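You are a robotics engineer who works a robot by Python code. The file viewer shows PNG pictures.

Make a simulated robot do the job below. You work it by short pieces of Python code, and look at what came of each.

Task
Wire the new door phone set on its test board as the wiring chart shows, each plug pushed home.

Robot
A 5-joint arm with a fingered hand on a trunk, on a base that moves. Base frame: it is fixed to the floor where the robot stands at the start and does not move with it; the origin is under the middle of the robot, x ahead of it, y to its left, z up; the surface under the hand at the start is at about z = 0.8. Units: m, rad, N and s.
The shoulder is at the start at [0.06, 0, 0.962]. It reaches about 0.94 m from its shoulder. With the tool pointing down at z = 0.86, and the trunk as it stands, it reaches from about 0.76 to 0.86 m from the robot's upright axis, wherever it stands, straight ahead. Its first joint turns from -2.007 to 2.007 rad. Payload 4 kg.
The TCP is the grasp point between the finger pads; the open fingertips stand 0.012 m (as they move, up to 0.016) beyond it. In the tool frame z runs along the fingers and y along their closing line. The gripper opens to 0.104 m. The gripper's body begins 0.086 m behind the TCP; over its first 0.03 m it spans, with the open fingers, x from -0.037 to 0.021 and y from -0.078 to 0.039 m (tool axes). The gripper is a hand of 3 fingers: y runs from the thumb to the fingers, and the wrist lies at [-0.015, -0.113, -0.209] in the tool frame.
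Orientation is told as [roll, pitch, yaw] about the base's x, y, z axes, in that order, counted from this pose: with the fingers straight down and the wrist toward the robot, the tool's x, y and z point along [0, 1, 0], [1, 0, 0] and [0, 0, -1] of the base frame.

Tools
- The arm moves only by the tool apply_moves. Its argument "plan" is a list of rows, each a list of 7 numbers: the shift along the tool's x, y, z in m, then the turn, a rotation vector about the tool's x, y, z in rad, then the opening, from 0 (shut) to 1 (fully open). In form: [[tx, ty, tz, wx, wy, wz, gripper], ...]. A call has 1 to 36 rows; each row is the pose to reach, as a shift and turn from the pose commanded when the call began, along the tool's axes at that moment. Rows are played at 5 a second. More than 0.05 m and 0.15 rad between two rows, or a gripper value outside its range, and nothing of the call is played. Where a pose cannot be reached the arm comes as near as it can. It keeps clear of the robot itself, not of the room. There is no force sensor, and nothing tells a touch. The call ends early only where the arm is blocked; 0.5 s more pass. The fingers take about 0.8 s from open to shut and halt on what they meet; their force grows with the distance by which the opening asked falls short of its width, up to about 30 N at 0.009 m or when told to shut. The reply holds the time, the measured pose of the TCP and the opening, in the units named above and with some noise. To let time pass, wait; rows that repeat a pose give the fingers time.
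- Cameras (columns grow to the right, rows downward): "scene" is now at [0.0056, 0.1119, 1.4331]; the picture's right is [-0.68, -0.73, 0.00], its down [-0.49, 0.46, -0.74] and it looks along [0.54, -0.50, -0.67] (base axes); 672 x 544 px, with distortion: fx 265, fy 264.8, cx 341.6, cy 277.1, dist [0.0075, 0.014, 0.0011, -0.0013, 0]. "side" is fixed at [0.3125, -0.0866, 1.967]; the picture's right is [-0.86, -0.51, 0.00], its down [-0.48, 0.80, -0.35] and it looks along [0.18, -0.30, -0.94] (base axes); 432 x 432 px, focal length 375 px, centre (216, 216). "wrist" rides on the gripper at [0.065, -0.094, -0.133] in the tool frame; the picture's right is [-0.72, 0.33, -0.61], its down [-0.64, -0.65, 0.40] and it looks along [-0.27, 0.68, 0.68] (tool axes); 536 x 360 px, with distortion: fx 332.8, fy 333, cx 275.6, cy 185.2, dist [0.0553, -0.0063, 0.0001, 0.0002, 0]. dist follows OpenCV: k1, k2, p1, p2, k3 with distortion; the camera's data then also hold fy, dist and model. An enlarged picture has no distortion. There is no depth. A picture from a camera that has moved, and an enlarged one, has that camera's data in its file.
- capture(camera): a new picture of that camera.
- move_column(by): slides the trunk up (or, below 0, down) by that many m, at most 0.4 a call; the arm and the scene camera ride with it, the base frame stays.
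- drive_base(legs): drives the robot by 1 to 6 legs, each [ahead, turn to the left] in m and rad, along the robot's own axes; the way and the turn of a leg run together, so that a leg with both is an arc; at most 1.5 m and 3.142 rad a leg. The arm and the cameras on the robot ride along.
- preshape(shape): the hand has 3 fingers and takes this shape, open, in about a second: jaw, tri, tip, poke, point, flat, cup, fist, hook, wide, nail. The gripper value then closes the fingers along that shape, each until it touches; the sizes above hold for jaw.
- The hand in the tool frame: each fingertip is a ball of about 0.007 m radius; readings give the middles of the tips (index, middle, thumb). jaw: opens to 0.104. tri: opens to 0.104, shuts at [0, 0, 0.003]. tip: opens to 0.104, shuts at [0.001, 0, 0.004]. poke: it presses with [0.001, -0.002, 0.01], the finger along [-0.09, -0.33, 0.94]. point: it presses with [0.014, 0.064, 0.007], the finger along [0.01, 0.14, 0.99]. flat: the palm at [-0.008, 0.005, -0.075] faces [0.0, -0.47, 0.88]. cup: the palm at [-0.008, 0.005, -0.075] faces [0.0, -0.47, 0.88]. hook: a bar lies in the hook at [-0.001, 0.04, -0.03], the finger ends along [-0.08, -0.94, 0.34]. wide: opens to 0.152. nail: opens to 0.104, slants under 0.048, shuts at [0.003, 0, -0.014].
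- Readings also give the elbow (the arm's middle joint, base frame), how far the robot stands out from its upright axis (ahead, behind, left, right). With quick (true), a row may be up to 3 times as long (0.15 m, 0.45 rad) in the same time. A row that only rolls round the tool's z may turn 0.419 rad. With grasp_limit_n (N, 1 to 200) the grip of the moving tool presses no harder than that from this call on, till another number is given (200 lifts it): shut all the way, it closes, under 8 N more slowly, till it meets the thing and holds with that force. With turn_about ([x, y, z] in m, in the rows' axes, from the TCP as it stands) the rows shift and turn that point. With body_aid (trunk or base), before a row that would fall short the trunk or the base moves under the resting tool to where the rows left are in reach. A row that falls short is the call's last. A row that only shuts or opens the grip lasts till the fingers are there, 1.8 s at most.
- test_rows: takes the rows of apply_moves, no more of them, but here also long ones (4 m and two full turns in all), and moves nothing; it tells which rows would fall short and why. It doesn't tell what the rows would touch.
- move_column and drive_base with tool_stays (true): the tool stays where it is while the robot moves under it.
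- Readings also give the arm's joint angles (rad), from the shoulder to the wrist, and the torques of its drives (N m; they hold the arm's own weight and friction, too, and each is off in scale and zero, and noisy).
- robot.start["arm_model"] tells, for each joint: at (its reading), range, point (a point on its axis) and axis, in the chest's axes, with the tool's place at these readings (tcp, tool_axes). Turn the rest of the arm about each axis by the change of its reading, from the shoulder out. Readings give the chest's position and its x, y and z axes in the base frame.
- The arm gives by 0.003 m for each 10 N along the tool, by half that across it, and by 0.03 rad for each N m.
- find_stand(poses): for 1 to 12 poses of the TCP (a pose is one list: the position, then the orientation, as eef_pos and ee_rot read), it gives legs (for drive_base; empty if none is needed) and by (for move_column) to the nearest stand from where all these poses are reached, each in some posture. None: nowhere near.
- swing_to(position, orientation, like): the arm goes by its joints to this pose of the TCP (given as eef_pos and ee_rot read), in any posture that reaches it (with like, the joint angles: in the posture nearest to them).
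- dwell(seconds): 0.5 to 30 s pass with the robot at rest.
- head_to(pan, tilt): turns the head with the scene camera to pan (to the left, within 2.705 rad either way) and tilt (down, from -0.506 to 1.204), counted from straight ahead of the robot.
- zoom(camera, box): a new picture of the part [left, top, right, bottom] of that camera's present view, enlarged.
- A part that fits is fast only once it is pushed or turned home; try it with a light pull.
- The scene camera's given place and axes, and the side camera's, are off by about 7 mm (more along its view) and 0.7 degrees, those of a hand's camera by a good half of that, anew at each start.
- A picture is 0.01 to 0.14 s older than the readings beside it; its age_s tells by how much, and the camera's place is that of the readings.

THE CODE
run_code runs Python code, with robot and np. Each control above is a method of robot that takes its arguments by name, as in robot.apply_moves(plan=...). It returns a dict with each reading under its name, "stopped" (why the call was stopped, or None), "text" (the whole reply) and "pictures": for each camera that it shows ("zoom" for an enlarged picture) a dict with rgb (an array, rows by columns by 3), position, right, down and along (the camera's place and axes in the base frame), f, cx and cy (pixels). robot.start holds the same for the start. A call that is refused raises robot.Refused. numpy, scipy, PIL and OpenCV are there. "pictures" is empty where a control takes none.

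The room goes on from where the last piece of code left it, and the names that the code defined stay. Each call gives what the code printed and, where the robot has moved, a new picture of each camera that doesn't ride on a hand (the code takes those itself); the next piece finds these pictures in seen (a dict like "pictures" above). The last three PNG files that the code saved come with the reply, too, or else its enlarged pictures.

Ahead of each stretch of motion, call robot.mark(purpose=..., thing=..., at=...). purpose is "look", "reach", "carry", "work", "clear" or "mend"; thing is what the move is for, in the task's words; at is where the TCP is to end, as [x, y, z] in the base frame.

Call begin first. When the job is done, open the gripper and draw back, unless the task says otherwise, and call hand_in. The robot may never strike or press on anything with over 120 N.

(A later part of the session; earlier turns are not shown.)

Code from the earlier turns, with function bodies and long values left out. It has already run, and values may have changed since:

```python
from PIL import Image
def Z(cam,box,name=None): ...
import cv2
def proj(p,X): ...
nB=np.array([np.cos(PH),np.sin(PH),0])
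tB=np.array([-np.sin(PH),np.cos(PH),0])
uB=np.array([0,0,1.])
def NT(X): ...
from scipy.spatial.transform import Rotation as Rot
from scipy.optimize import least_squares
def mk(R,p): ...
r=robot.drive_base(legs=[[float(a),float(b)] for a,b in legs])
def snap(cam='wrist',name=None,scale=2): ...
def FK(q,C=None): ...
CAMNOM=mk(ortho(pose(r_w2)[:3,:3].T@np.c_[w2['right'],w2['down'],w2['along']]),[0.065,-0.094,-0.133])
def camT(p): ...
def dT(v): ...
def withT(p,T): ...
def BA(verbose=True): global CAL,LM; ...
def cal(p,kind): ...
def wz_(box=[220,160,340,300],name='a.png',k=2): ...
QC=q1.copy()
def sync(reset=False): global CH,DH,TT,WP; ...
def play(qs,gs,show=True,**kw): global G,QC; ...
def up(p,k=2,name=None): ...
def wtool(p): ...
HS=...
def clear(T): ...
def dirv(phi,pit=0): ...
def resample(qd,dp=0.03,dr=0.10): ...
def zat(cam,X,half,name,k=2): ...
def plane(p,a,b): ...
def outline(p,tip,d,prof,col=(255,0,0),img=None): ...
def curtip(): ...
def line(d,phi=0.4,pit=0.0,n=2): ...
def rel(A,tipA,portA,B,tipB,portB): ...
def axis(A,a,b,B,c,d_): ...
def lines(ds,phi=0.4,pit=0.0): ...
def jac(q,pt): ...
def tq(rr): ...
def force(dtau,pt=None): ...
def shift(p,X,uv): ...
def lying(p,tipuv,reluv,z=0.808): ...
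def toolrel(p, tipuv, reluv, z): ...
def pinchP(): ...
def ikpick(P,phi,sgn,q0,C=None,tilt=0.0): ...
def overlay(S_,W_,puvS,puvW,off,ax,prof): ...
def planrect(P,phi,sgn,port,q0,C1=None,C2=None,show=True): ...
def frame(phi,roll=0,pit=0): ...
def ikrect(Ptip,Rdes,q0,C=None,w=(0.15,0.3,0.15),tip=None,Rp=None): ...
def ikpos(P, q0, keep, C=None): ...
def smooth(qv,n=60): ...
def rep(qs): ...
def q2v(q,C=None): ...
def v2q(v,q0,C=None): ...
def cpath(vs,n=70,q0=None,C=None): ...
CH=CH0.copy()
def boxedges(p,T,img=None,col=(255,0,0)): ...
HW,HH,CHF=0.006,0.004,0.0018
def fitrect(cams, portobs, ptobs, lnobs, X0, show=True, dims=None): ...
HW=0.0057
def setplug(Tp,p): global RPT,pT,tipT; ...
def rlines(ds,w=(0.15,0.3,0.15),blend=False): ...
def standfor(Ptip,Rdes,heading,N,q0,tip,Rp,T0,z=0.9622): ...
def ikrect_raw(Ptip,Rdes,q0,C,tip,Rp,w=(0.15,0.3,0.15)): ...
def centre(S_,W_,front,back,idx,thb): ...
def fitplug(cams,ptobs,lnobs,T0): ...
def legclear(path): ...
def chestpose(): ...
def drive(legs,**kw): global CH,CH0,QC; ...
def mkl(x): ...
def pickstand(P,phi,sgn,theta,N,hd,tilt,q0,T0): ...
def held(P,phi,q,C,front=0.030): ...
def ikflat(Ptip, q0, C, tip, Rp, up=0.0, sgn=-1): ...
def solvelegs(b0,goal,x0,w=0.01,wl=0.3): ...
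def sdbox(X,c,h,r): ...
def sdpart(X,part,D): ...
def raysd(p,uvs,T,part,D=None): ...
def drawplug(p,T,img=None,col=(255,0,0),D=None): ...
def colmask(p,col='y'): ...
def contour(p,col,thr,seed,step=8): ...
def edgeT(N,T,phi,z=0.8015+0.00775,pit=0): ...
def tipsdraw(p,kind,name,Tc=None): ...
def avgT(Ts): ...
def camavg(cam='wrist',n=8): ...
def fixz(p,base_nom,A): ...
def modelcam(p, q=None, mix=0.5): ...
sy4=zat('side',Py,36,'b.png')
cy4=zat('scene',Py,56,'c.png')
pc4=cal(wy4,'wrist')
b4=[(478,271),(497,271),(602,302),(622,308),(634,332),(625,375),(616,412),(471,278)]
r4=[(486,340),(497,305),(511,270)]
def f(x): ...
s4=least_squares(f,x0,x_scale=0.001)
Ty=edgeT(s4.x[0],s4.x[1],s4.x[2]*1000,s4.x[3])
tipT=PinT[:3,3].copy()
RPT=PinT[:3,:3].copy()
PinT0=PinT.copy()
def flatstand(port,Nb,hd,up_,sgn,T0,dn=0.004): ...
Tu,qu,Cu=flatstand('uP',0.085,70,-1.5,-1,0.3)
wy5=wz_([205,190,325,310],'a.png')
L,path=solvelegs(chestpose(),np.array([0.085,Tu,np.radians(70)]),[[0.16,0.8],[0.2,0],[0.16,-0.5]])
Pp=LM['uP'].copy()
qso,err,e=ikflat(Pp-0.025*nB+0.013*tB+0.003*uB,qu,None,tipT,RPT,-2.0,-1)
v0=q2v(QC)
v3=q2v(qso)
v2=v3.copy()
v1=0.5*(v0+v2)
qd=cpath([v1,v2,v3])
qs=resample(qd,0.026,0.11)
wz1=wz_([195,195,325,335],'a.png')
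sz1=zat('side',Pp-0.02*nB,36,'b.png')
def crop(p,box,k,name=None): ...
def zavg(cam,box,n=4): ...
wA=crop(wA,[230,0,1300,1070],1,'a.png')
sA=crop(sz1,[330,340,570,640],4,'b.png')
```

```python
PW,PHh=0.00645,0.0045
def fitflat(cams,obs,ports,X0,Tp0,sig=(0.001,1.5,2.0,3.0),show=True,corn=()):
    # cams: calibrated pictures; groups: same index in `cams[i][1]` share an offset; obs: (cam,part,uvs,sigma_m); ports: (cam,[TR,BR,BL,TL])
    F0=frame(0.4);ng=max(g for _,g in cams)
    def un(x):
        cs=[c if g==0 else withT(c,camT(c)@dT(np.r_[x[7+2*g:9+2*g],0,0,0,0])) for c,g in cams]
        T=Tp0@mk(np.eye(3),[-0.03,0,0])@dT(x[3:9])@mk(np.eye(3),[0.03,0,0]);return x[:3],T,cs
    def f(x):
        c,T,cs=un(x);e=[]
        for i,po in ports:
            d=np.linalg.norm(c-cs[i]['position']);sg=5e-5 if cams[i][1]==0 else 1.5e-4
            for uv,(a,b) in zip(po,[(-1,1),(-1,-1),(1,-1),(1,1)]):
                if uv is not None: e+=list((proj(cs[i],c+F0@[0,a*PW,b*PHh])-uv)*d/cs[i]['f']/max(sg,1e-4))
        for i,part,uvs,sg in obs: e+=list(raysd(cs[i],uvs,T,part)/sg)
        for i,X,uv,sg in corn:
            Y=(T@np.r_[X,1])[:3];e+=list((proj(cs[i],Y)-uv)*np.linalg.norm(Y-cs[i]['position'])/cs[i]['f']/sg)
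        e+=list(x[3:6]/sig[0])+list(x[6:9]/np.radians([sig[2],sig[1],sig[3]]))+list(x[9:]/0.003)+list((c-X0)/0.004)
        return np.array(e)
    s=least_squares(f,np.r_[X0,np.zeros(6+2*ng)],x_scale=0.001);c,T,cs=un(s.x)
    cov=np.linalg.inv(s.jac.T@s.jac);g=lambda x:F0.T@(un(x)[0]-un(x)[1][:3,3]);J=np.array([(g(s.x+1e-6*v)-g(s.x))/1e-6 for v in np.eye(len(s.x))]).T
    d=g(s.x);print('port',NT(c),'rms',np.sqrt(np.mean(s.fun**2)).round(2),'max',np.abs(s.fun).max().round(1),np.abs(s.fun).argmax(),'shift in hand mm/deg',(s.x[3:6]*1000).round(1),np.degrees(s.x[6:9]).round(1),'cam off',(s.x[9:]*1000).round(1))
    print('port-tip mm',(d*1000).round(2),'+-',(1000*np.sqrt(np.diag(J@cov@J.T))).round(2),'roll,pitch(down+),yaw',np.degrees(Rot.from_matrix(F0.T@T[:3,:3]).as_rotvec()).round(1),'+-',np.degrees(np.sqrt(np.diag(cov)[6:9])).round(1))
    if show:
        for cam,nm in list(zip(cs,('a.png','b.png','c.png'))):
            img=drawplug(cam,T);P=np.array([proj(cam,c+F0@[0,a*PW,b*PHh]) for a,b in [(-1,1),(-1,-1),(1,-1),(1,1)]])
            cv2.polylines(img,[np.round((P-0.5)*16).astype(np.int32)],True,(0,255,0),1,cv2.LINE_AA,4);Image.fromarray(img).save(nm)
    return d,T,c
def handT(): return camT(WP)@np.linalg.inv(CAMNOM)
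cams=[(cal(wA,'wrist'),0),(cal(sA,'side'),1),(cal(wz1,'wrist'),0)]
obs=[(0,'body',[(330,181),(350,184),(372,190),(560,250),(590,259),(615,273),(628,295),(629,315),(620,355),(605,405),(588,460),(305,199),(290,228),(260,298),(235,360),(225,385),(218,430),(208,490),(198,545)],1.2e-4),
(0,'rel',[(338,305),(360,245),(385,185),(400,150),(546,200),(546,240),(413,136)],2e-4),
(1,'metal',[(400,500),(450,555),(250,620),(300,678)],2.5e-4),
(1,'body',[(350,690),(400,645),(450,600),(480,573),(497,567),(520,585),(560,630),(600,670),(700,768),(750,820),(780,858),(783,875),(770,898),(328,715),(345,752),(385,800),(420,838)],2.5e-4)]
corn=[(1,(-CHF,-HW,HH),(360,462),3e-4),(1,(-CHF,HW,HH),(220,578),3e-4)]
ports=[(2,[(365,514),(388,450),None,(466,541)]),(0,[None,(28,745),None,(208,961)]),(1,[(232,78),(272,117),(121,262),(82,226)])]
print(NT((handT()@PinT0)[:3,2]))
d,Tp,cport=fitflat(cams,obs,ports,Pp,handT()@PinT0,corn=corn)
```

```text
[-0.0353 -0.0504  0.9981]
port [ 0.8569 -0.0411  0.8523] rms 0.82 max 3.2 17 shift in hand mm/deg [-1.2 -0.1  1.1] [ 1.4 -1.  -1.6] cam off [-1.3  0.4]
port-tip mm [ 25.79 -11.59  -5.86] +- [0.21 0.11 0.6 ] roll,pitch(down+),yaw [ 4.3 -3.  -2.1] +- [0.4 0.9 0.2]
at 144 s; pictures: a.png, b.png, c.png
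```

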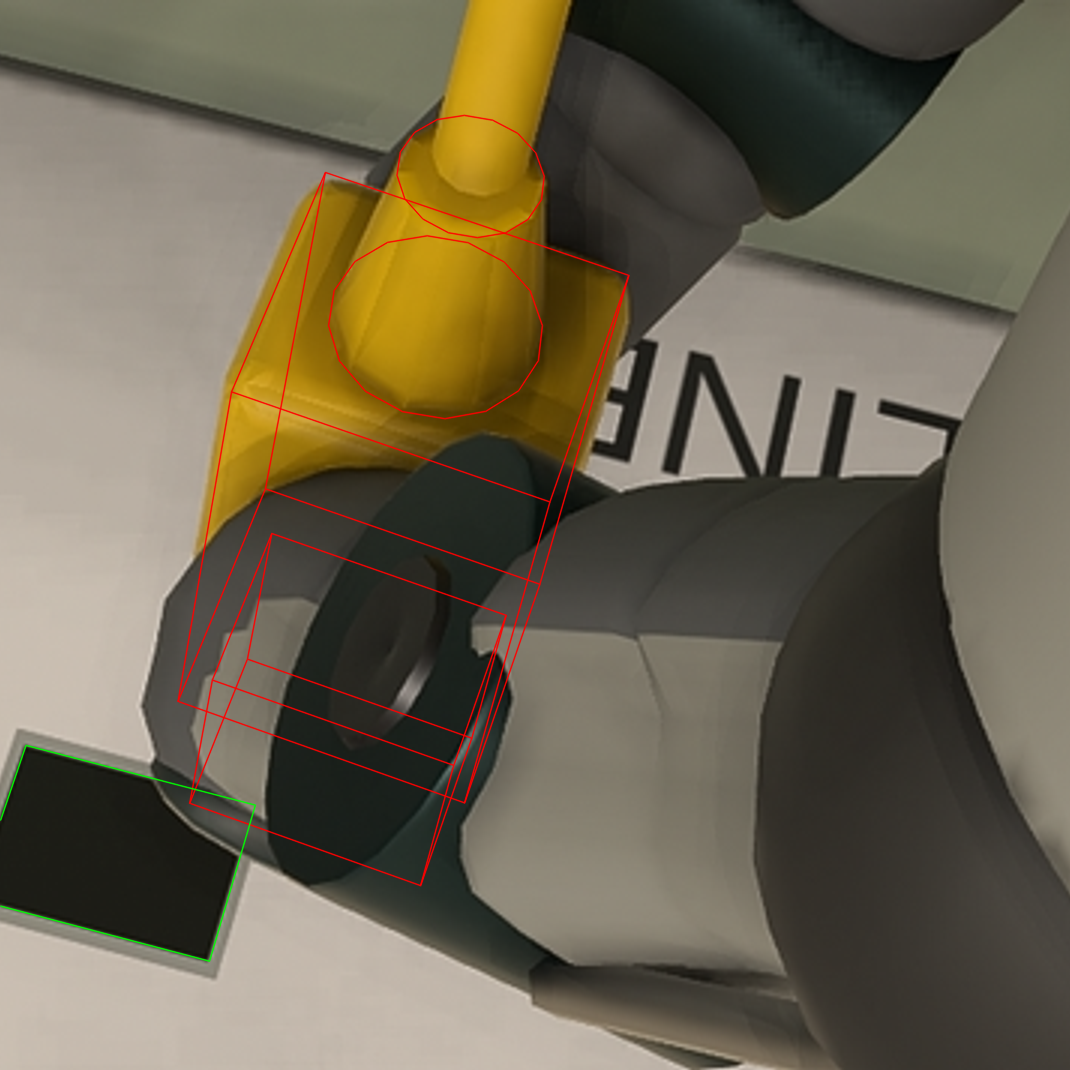

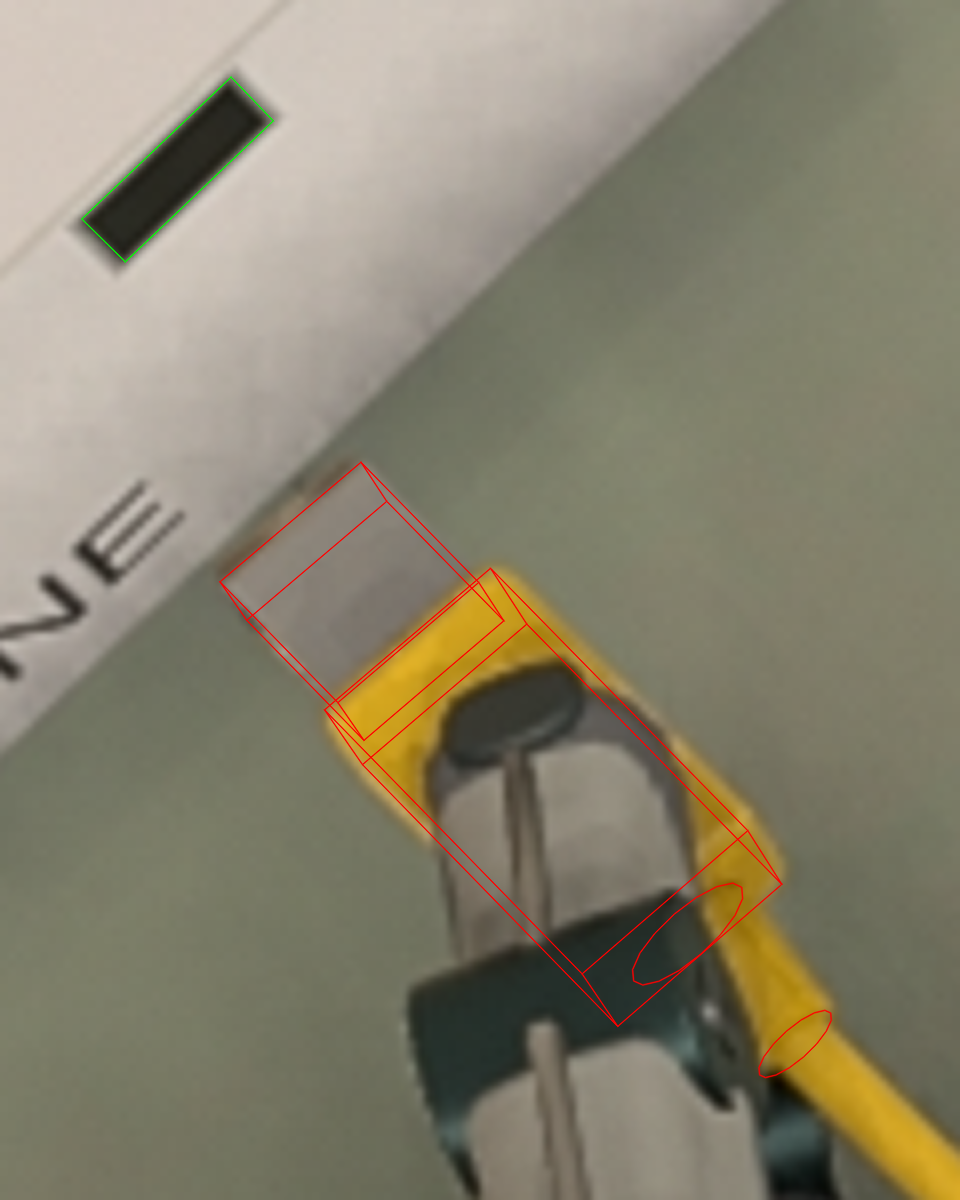

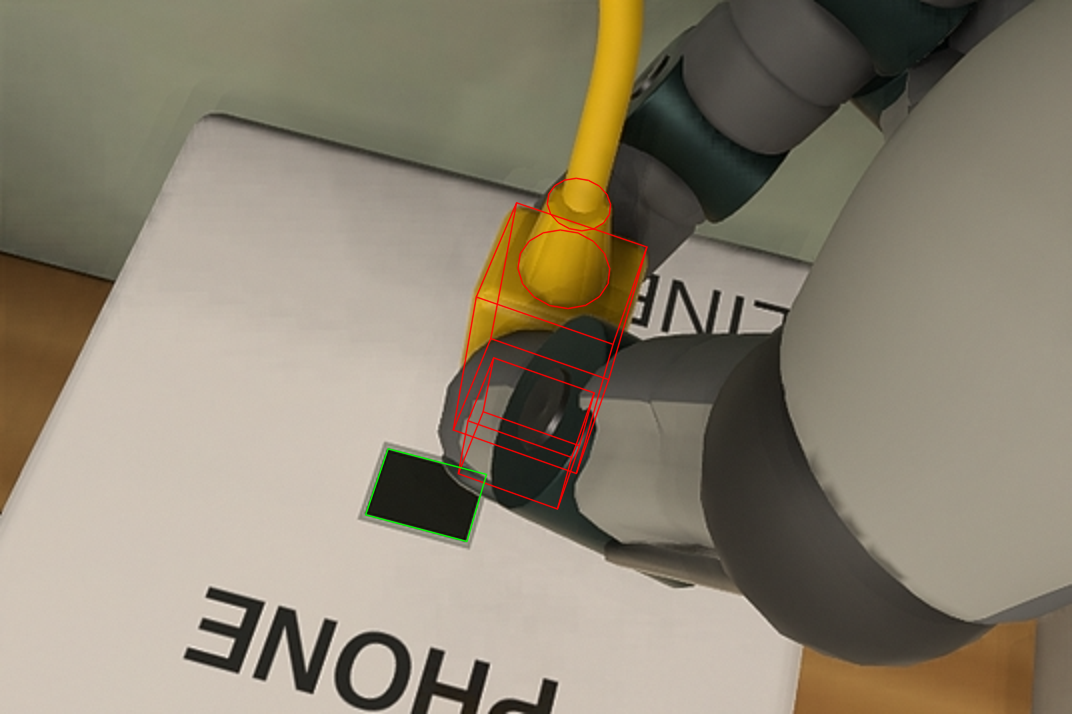

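```python
wy7=wz_([205,190,325,310],'c.png')
A=crop(wy5,[400,220,680,480],4)['rgb'];B=crop(wy7,[400,220,680,480],4)['rgb']
m=(cv2.GaussianBlur(colmask({'rgb':A}),(0,0),2)>0.45).astype(np.uint8);cs_,_=cv2.findContours(m,cv2.RETR_EXTERNAL,cv2.CHAIN_APPROX_NONE)
B2=B.copy();cv2.drawContours(B2,cs_,-1,(255,0,0),1);Image.fromarray(B2).save('c.png')
sB=crop(sy4,[380,320,520,470],6,'a.png');cB=crop(cy4,[590,470,880,630],4,'b.png')
```

```text
at 144 s; pictures: c.png, a.png, b.png
```

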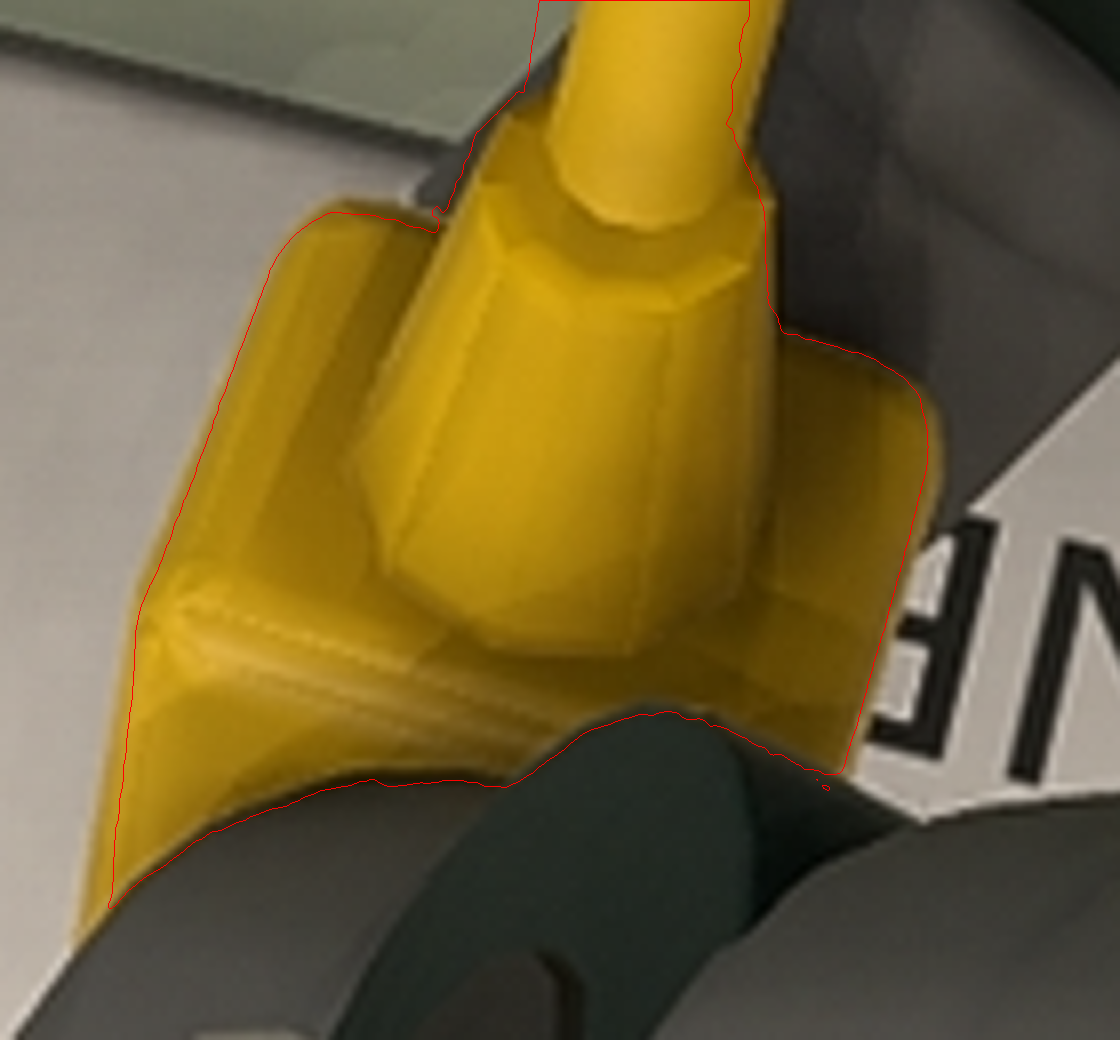

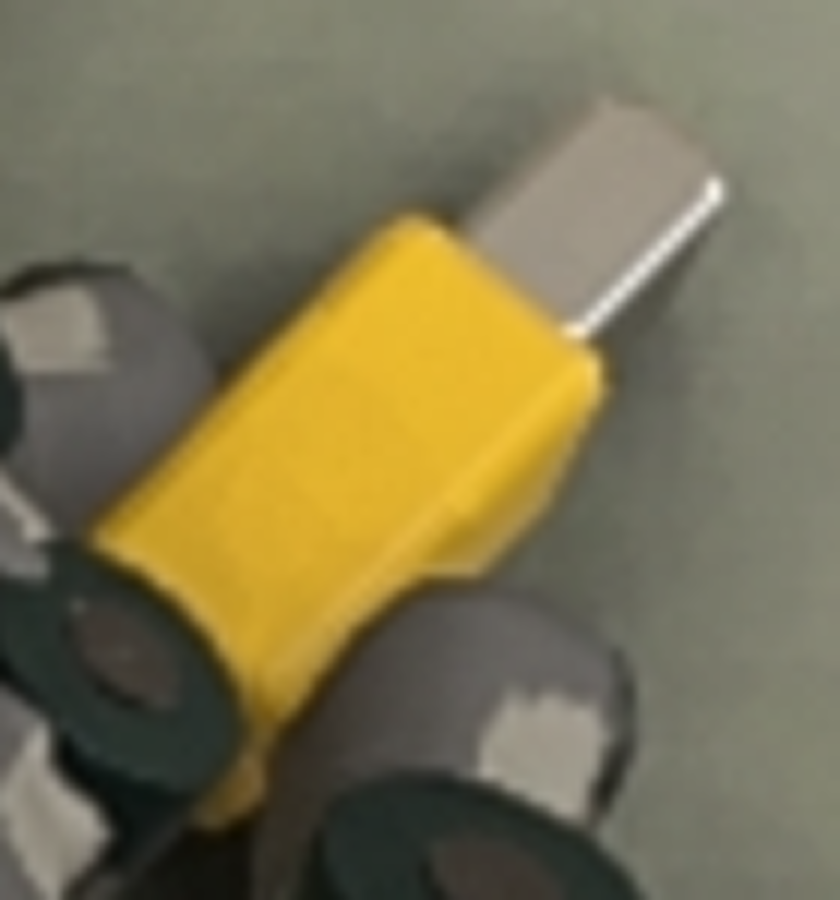

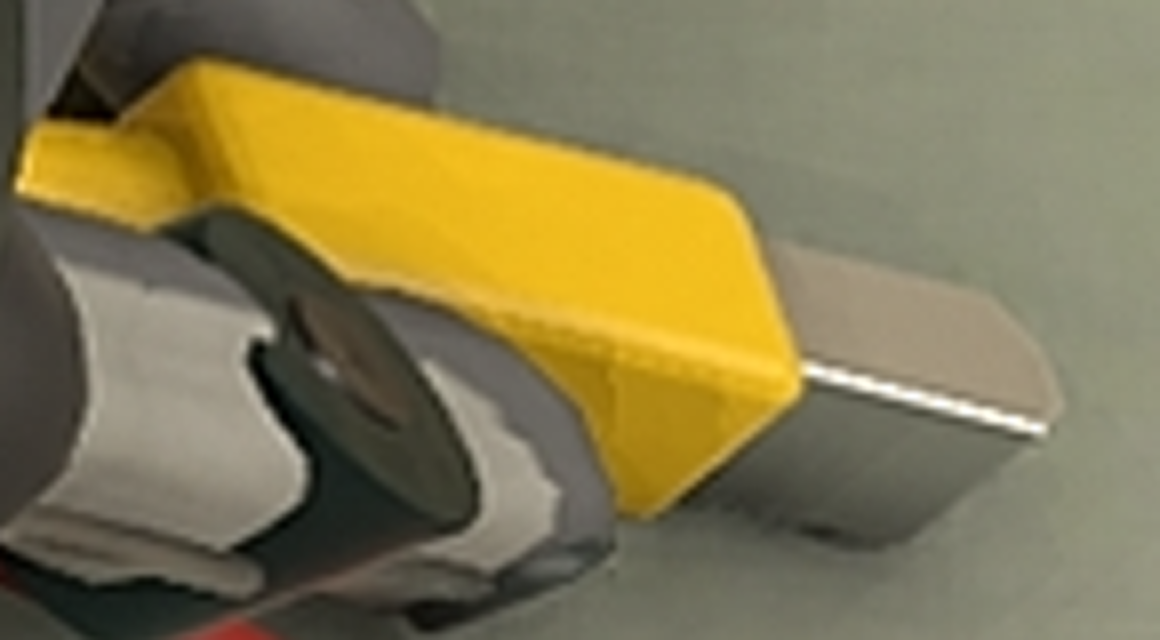

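```python
c3=[(pc4,0),(cal(sB,'side'),1),(cal(cB,'scene'),2)]
o3=[(0,'body',b4,1.2e-4),(0,'rel',r4,2e-4),
(1,'body',[(100,528),(200,415),(300,310),(385,222),(415,210),(455,232),(595,345),(607,385),(560,480),(490,565)],2.5e-4),(1,'metal',[(470,225),(535,163),(590,108)],3e-4),
(2,'body',[(130,115),(170,80),(200,60),(230,63),(400,103),(550,140),(700,178),(738,200),(760,240),(780,407),(720,462),(655,516)],2e-4),(2,'metal',[(790,243),(880,266),(975,288),(1000,462),(930,520),(700,500),(840,547)],3e-4)]
Tc4=Ty@np.linalg.inv(PinT0)
def f(x):
    T=edgeT(x[0],x[1],x[2]*1000,x[3],x[4]*1000)@dT([0,0,0,x[5],0,0]);cs=[c if g==0 else withT(c,camT(c)@dT(np.r_[x[4+2*g:6+2*g],0,0,0,0])) for c,g in c3]
    return np.concatenate([raysd(cs[i],u,T,pt)/sg for i,pt,u,sg in o3]+[(x[:2]-s4.x[:2])/0.002,[(x[3]-s4.x[3])/0.001,x[4]/0.0007,x[5]/0.01],x[6:]/0.003])
s5=least_squares(f,np.r_[s4.x,0,0,0,0,0,0],x_scale=0.001);print(s5.x.round(4),np.sqrt(np.mean(s5.fun**2)),np.sqrt(np.diag(np.linalg.inv(s5.jac.T@s5.jac))).round(4));print(s5.fun.round(1))
x=s5.x;PinT1=np.linalg.inv(Tc4)@edgeT(x[0],x[1],x[2]*1000,x[3],x[4]*1000)@dT([0,0,0,x[5],0,0]);print(PinT1)
d,Tp,cport=fitflat(cams,obs,ports,Pp,handT()@PinT1,sig=(0.0005,0.6,1.0,3.0),corn=corn,show=False)
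d,Tp,cport=fitflat(cams,obs,ports,Pp,handT()@PinT1,sig=(0.001,0.8,1.5,3.0),corn=corn,show=False)
```

```text
[ 0.4641 -0.6517 -0.0932  0.8081 -0.0001 -0.0061  0.0014  0.0083 -0.001   0.004 ] 0.9974025617485527 [0.0004 0.0005 0.0004 0.0002 0.0003 0.0074 0.0002 0.0006 0.0005 0.0002]
[ 1.2 -0.4 -0.4 -0.4 -0.1  0.9  0.9  1.3 -0.5 -0.3 -0.  -1.7  0.3  1.2  1.8  0.8 -0.5  0.  -0.   0.   1.  -0.5 -0.7 -0.6 -0.8 -1.  -0.3  0.3  0.8
  0.9  0.8  0.1  0.8 -1.1 -0.5  0.2  0.3  0.2  0.5 -1.4 -1.3  1.6  3.5 -0.4  0.2 -0.  -0.1 -0.6  0.5  2.8 -0.3  1.3]
[[-0.5482 -0.8345 -0.0557 -0.0153]
 [-0.0134  0.0754 -0.9971 -0.0034]
 [ 0.8362 -0.5459 -0.0525  0.028 ]
 [ 0.      0.      0.      1.    ]]
port [ 0.8572 -0.0411  0.8522] rms 0.84 max 3.2 17 shift in hand mm/deg [-0.4 -0.2  0.5] [ 1.6 -0.2 -1.5] cam off [-1.4  0.3]
port-tip mm [ 25.76 -11.59  -5.79] +- [0.18 0.11 0.36] roll,pitch(down+),yaw [ 4.2 -3.  -2.1] +- [0.4 0.5 0.2]
port [ 0.8567 -0.0411  0.8524] rms 0.81 max 3.2 17 shift in hand mm/deg [-0.9 -0.1  0.9] [ 1.6 -0.2 -1.5] cam off [-1.2  0.5]
port-tip mm [ 25.84 -11.58  -5.99] +- [0.19 0.11 0.45] roll,pitch(down+),yaw [ 4.1 -3.1 -2.1] +- [0.4 0.7 0.2]
at 144 s; pictures: none, as the robot has not moved
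```

```python
HS[4]=[0.008,0.027,-0.08,0.014];HS[5]=[-0.014,0.027,-0.08,0.014];HS[3]=[0.003,0.028,-0.038,0.012]
d,Tp,cport=fitflat(cams,obs,ports,Pp,handT()@PinT1,sig=(0.0007,0.7,1.2,3.0),corn=corn,show=False)
PinT=np.linalg.inv(handT())@Tp;tipT=PinT[:3,3].copy();RPT=FK(QC)[:3,:3].T@Tp[:3,:3];pT=RPT[:,0].copy()
F0=frame(0.4);PORT=(FK(QC)@np.r_[tipT,1])[:3]+F0@d;CHp=CH.copy()
def atport(dn,dt=0,dz=0,up_=-0.8,sgn=-1,q0=None):
    q,err,e=ikflat(PORT+F0@np.array([dn,dt,dz]),QC if q0 is None else q0,CHp,tipT,RPT,up_,sgn);assert e<1e-4;return q,err
qs=[atport(*a)[0] for a in [(-0.020,0.007,0.004,-1.6),(-0.013,0.002,0.0015,-1.1),(-0.007,0.0003,0.0003,-0.8),(-0.003,0,0,-0.8)]]
print(atport(-0.003),clear(FK(qs[-1])))
t0=tq(r);play(qs,0.0);print(sync(),NT(force(tq(r)-t0)))
wz2=wz_([195,195,325,335],'a.png');sz2=zat('side',Pp-0.02*nB,36,'c.png');sA2=crop(sz2,[330,340,570,640],4,'b.png')
Tn=FK(QC,CHp)@mk(RPT,tipT)
```

```text
port [ 0.857  -0.0411  0.8523] rms 0.83 max 3.2 17 shift in hand mm/deg [-0.7 -0.1  0.7] [ 1.6 -0.2 -1.5] cam off [-1.3  0.4]
port-tip mm [ 25.8  -11.59  -5.91] +- [0.19 0.11 0.41] roll,pitch(down+),yaw [ 4.2 -3.1 -2.1] +- [0.4 0.6 0.2]
(array([ 1.701 ,  0.9411,  1.2261,  0.0581, -2.995 ]), array([ 3.6287, -4.1092, -2.026 ])) (np.float64(0.0031), 4, np.float64(0.0138), 1)
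t 145.4 stopped None NT [ 0.8209 -0.0372  0.8467] w 0.0077 tips [[0.0012, 0.0092, 0.0033], [-0.0084, -0.0023, -0.0586], [0.0001, -0.012, 0.0036]] q [ 1.7    0.942  1.225  0.054 -2.993] tq [ -0.08 -19.51  -6.47  -0.8   -0.28] chest z 0.9626 
 q err [-0.001   0.0009 -0.0011 -0.0041  0.002 ]
([[0.0027, 0.0013, -0.0006], [0.0008, -0.0006, 0.0]], array([-0.0011, -0.0068, -0.0012])) [-0.2794  0.6893 -0.101 ]
at 145 s; pictures: scene, side, a.png, c.png, b.png
```

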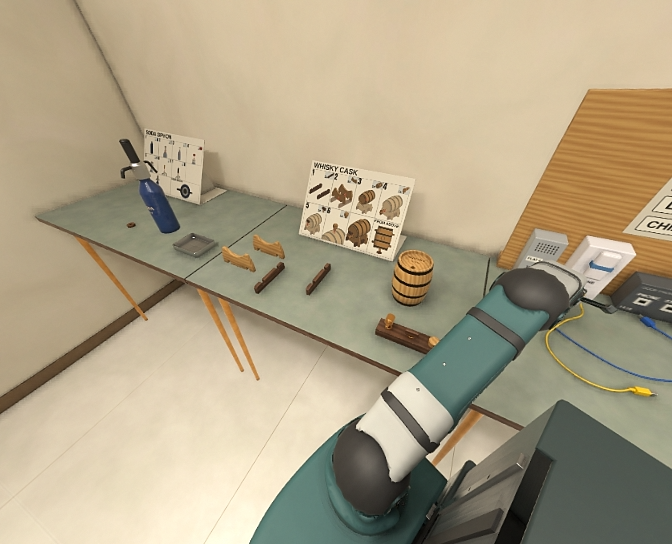

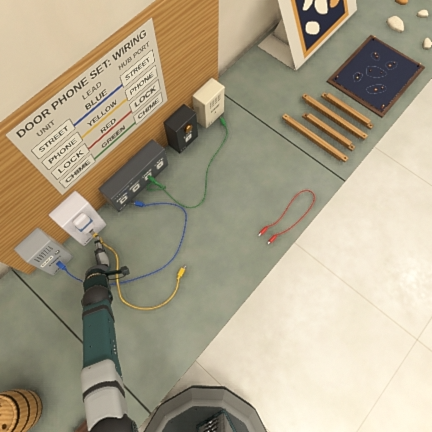

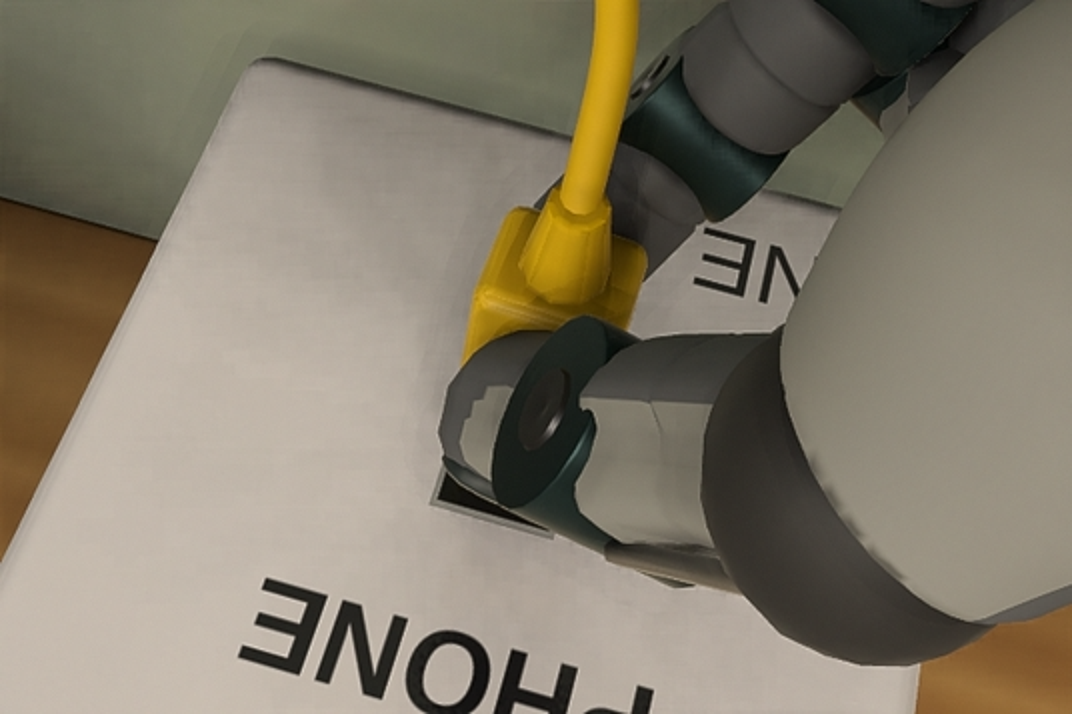

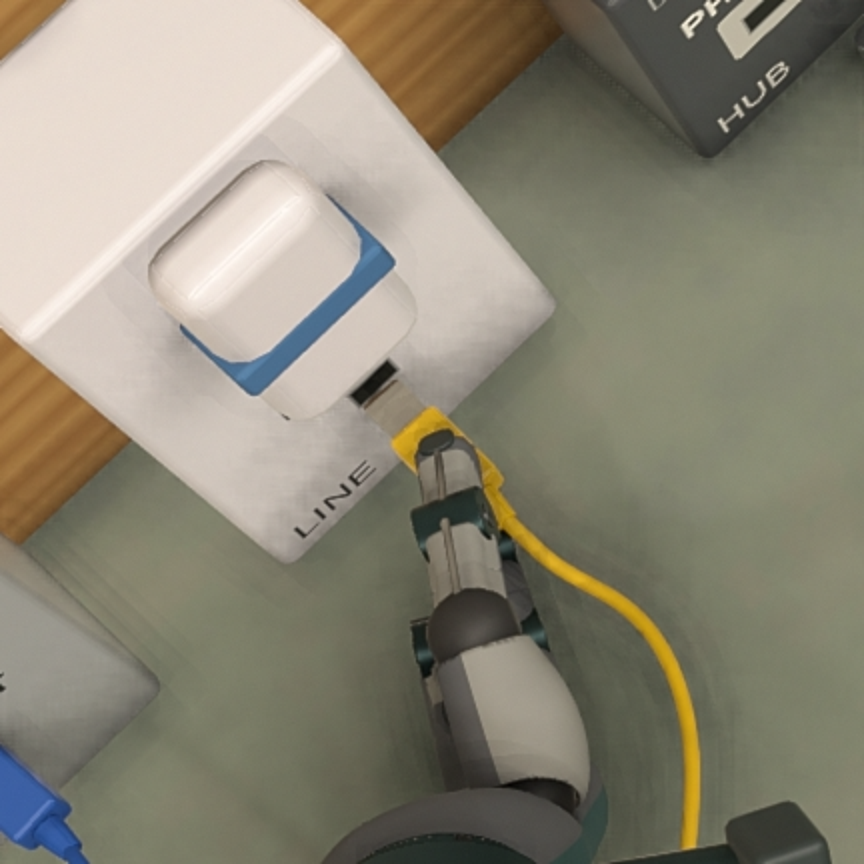

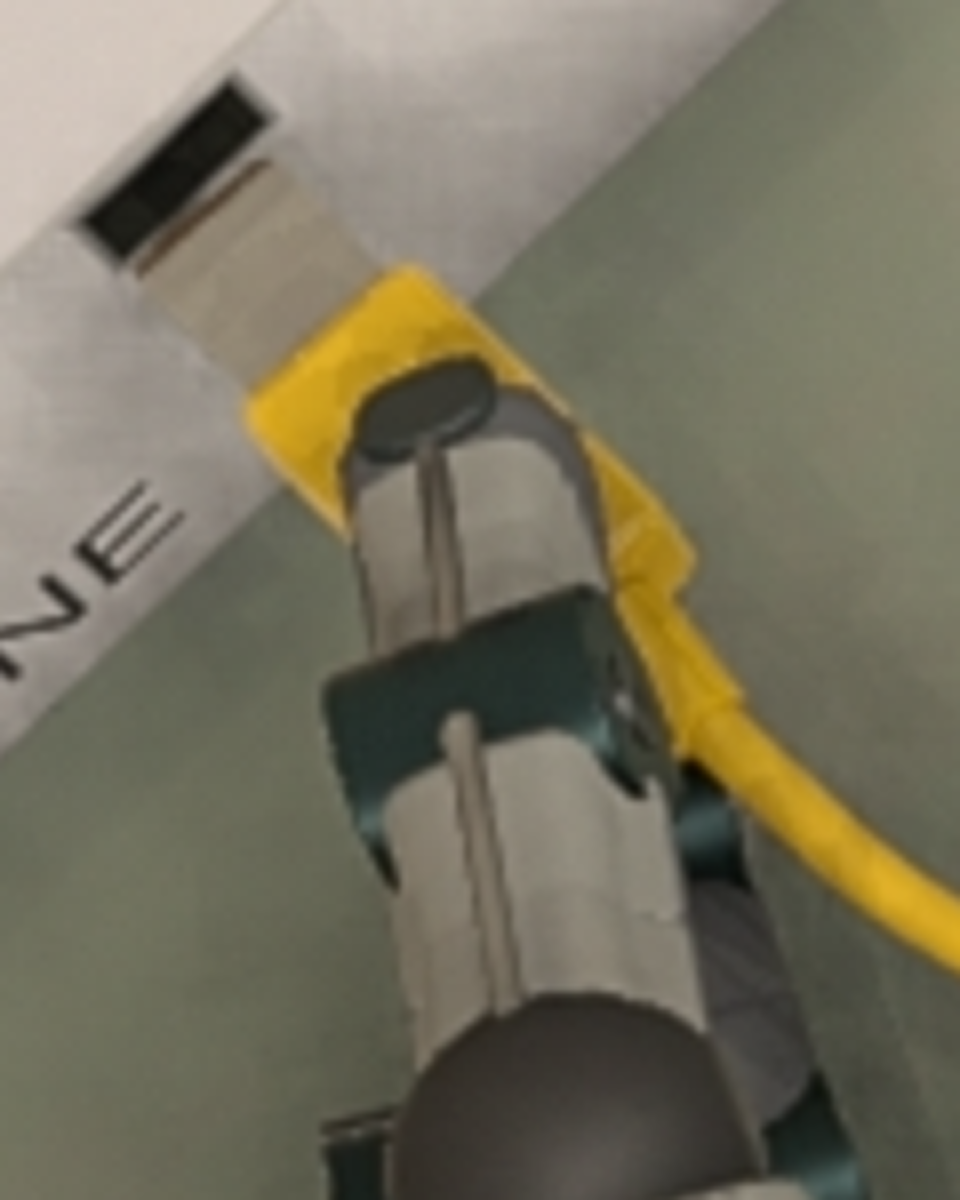

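```python
wA2=crop(up(zavg('wrist',[232,220,322,310]),3),[230,0,1300,1070],1)
cams2=[(cal(wA2,'wrist'),0),(cal(sA2,'side'),1),(cal(wz2,'wrist'),0)]
obs2=obs[:2]+[(1,'metal',[(320,207),(360,250),(190,340),(230,383)],3e-4),
(1,'body',[(270,385),(320,340),(370,293),(395,270),(412,264),(435,282),(475,322),(520,367),(620,462),(665,512),(693,550),(696,568),(685,590),(246,412),(262,448),(300,495),(338,535)],2.5e-4)]
corn2=[(1,(-CHF,-HW,HH),(273,163),3e-4),(1,(-CHF,HW,HH),(137,280),3e-4)]
ports2=[(2,[(437.5,499.5),None,None,None]),(1,[(232,78),(272,117),(121,262),(82,226)])]
d2,Tp2,cp2=fitflat(cams2,obs2,ports2,cport,handT()@PinT,sig=(0.0003,0.5,1.0,1.0),corn=corn2)
```

```text
port [ 0.8569 -0.0401  0.8517] rms 0.8 max 3.1 9 shift in hand mm/deg [-0.1  0.   0.1] [ 0.3 -0.   0.3] cam off [-1.8  1.3]
port-tip mm [ 3.78 -1.36 -0.2 ] +- [0.18 0.11 0.33] roll,pitch(down+),yaw [ 3.6 -4.4 -1.6] +- [0.4 0.5 0.2]
at 145 s; pictures: a.png, b.png, c.png
```

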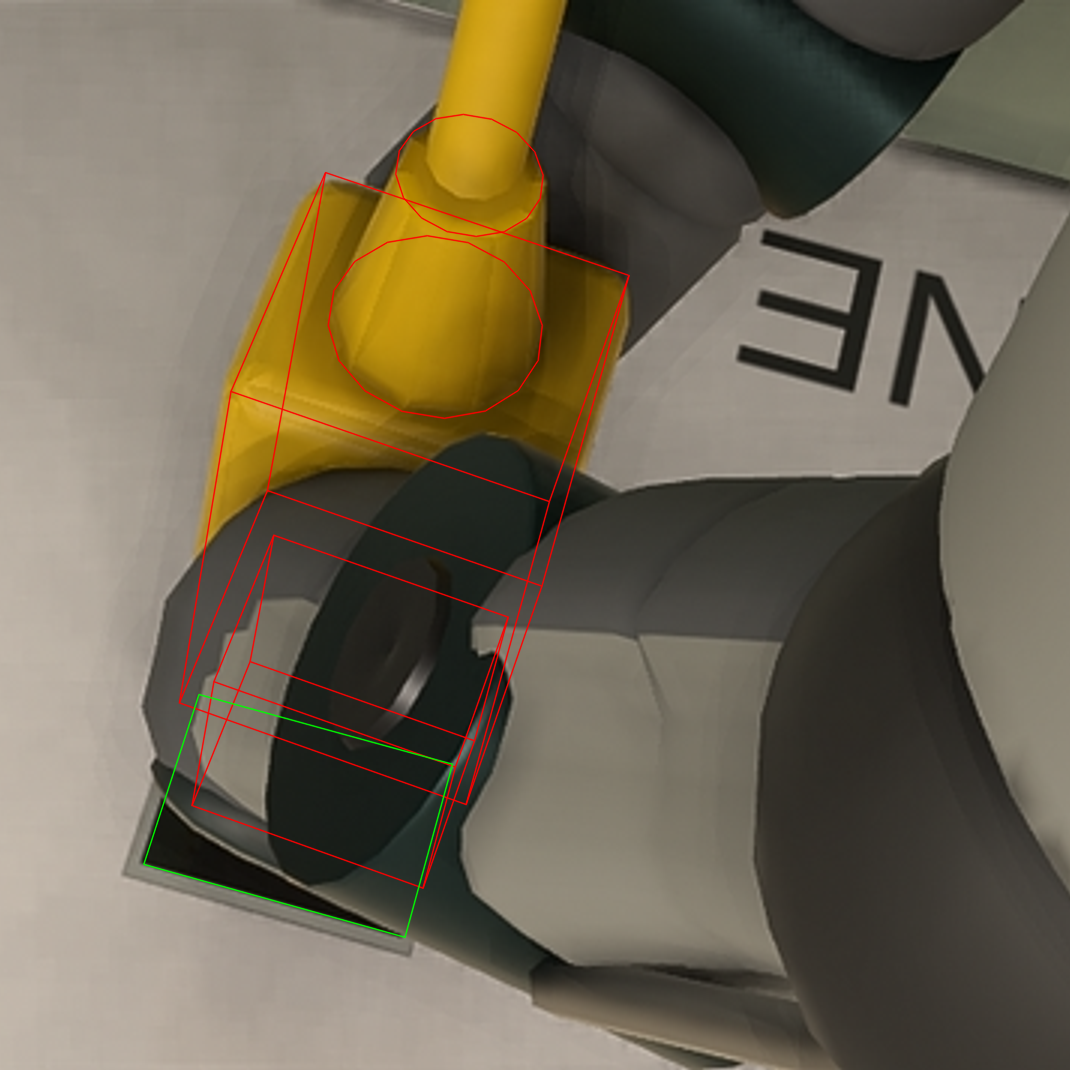

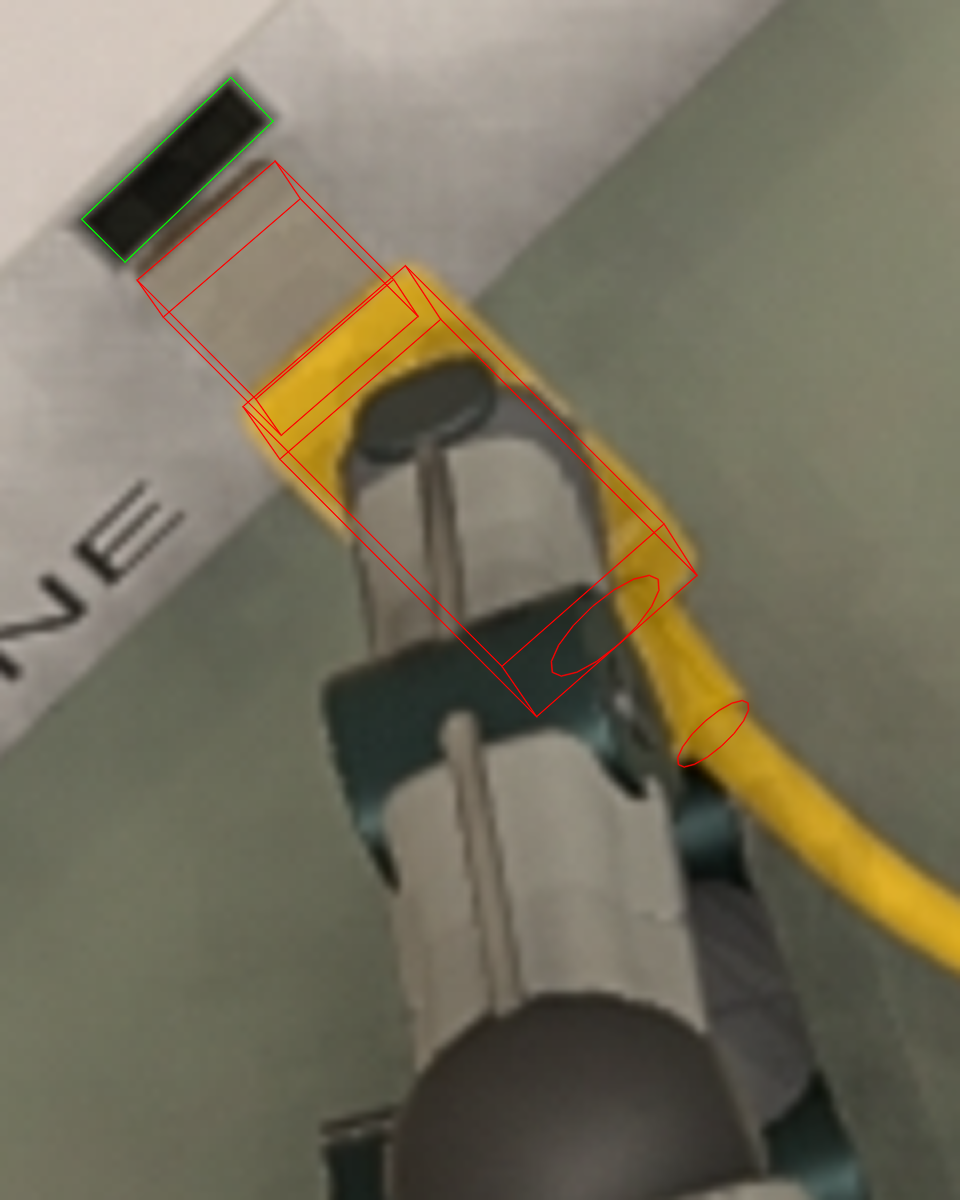

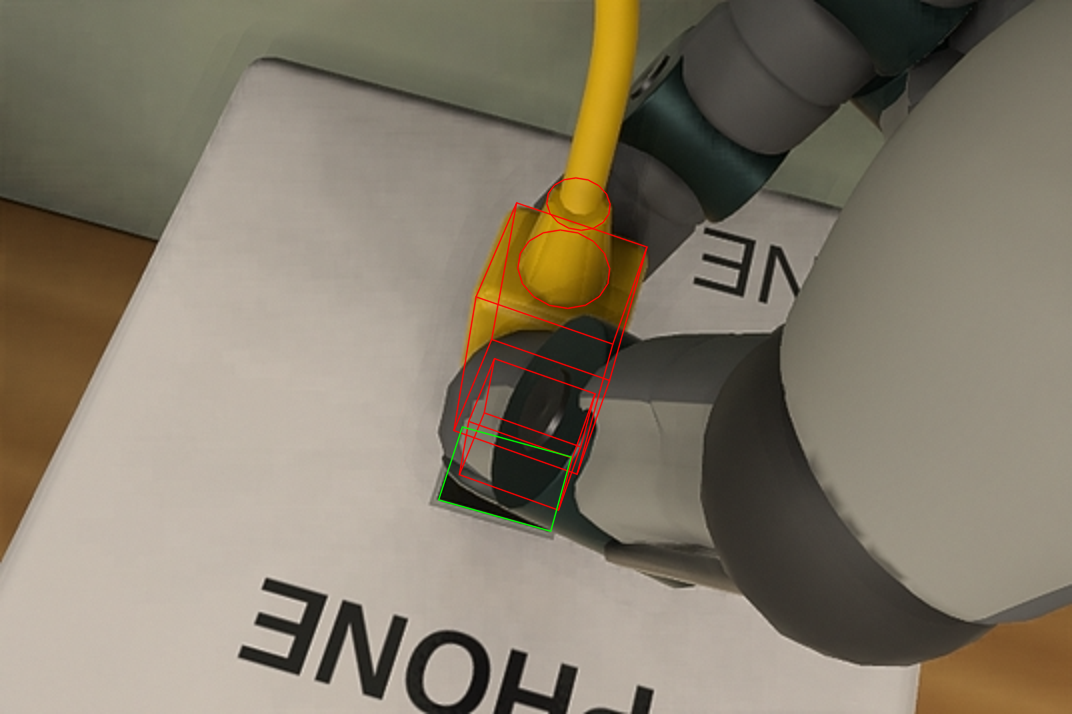

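```python
PORT=(FK(QC,CHp)@np.r_[tipT,1])[:3]+F0@d2
robot.mark(purpose='work',thing='yellow plug into the PHONE unit',at=(cport-0.02*nB).tolist())
qs=[atport(*a)[0] for a in [(-0.002,0,0),(-0.0005,0,0),(0.001,0,0),(0.002,0,0)]]
TQ0=tq(r);play(qs,0.0);print(sync(),NT(force(tq(r)-TQ0)))
def look2():
    global wA2,sA2,sz2
    wA2=crop(up(zavg('wrist',[232,220,322,310]),3),[230,0,1300,1070],1,'a.png');sz2=zat('side',Pp-0.02*nB,36,None);sA2=crop(sz2,[330,340,570,640],4,'b.png')
look2()
```

```text
t 146.5 stopped None NT [ 0.8261 -0.0387  0.8452] w 0.0077 tips [[0.0012, 0.0092, 0.0033], [-0.0084, -0.0023, -0.0586], [0.0001, -0.012, 0.0036]] q [ 1.698  0.96   1.19   0.075 -2.991] tq [ -0.72 -20.12  -6.78  -0.86  -0.33] chest z 0.9626 
 q err [-0.0012  0.0009 -0.0018  0.0005  0.004 ]
([[0.0017, 0.0006, 0.0006], [0.0003, -0.0006, -0.0013]], array([ 0.0026, -0.0037, -0.0015])) [ 0.4206 -0.9613 -0.8402]
at 146 s; pictures: scene, side, a.png, b.png
```

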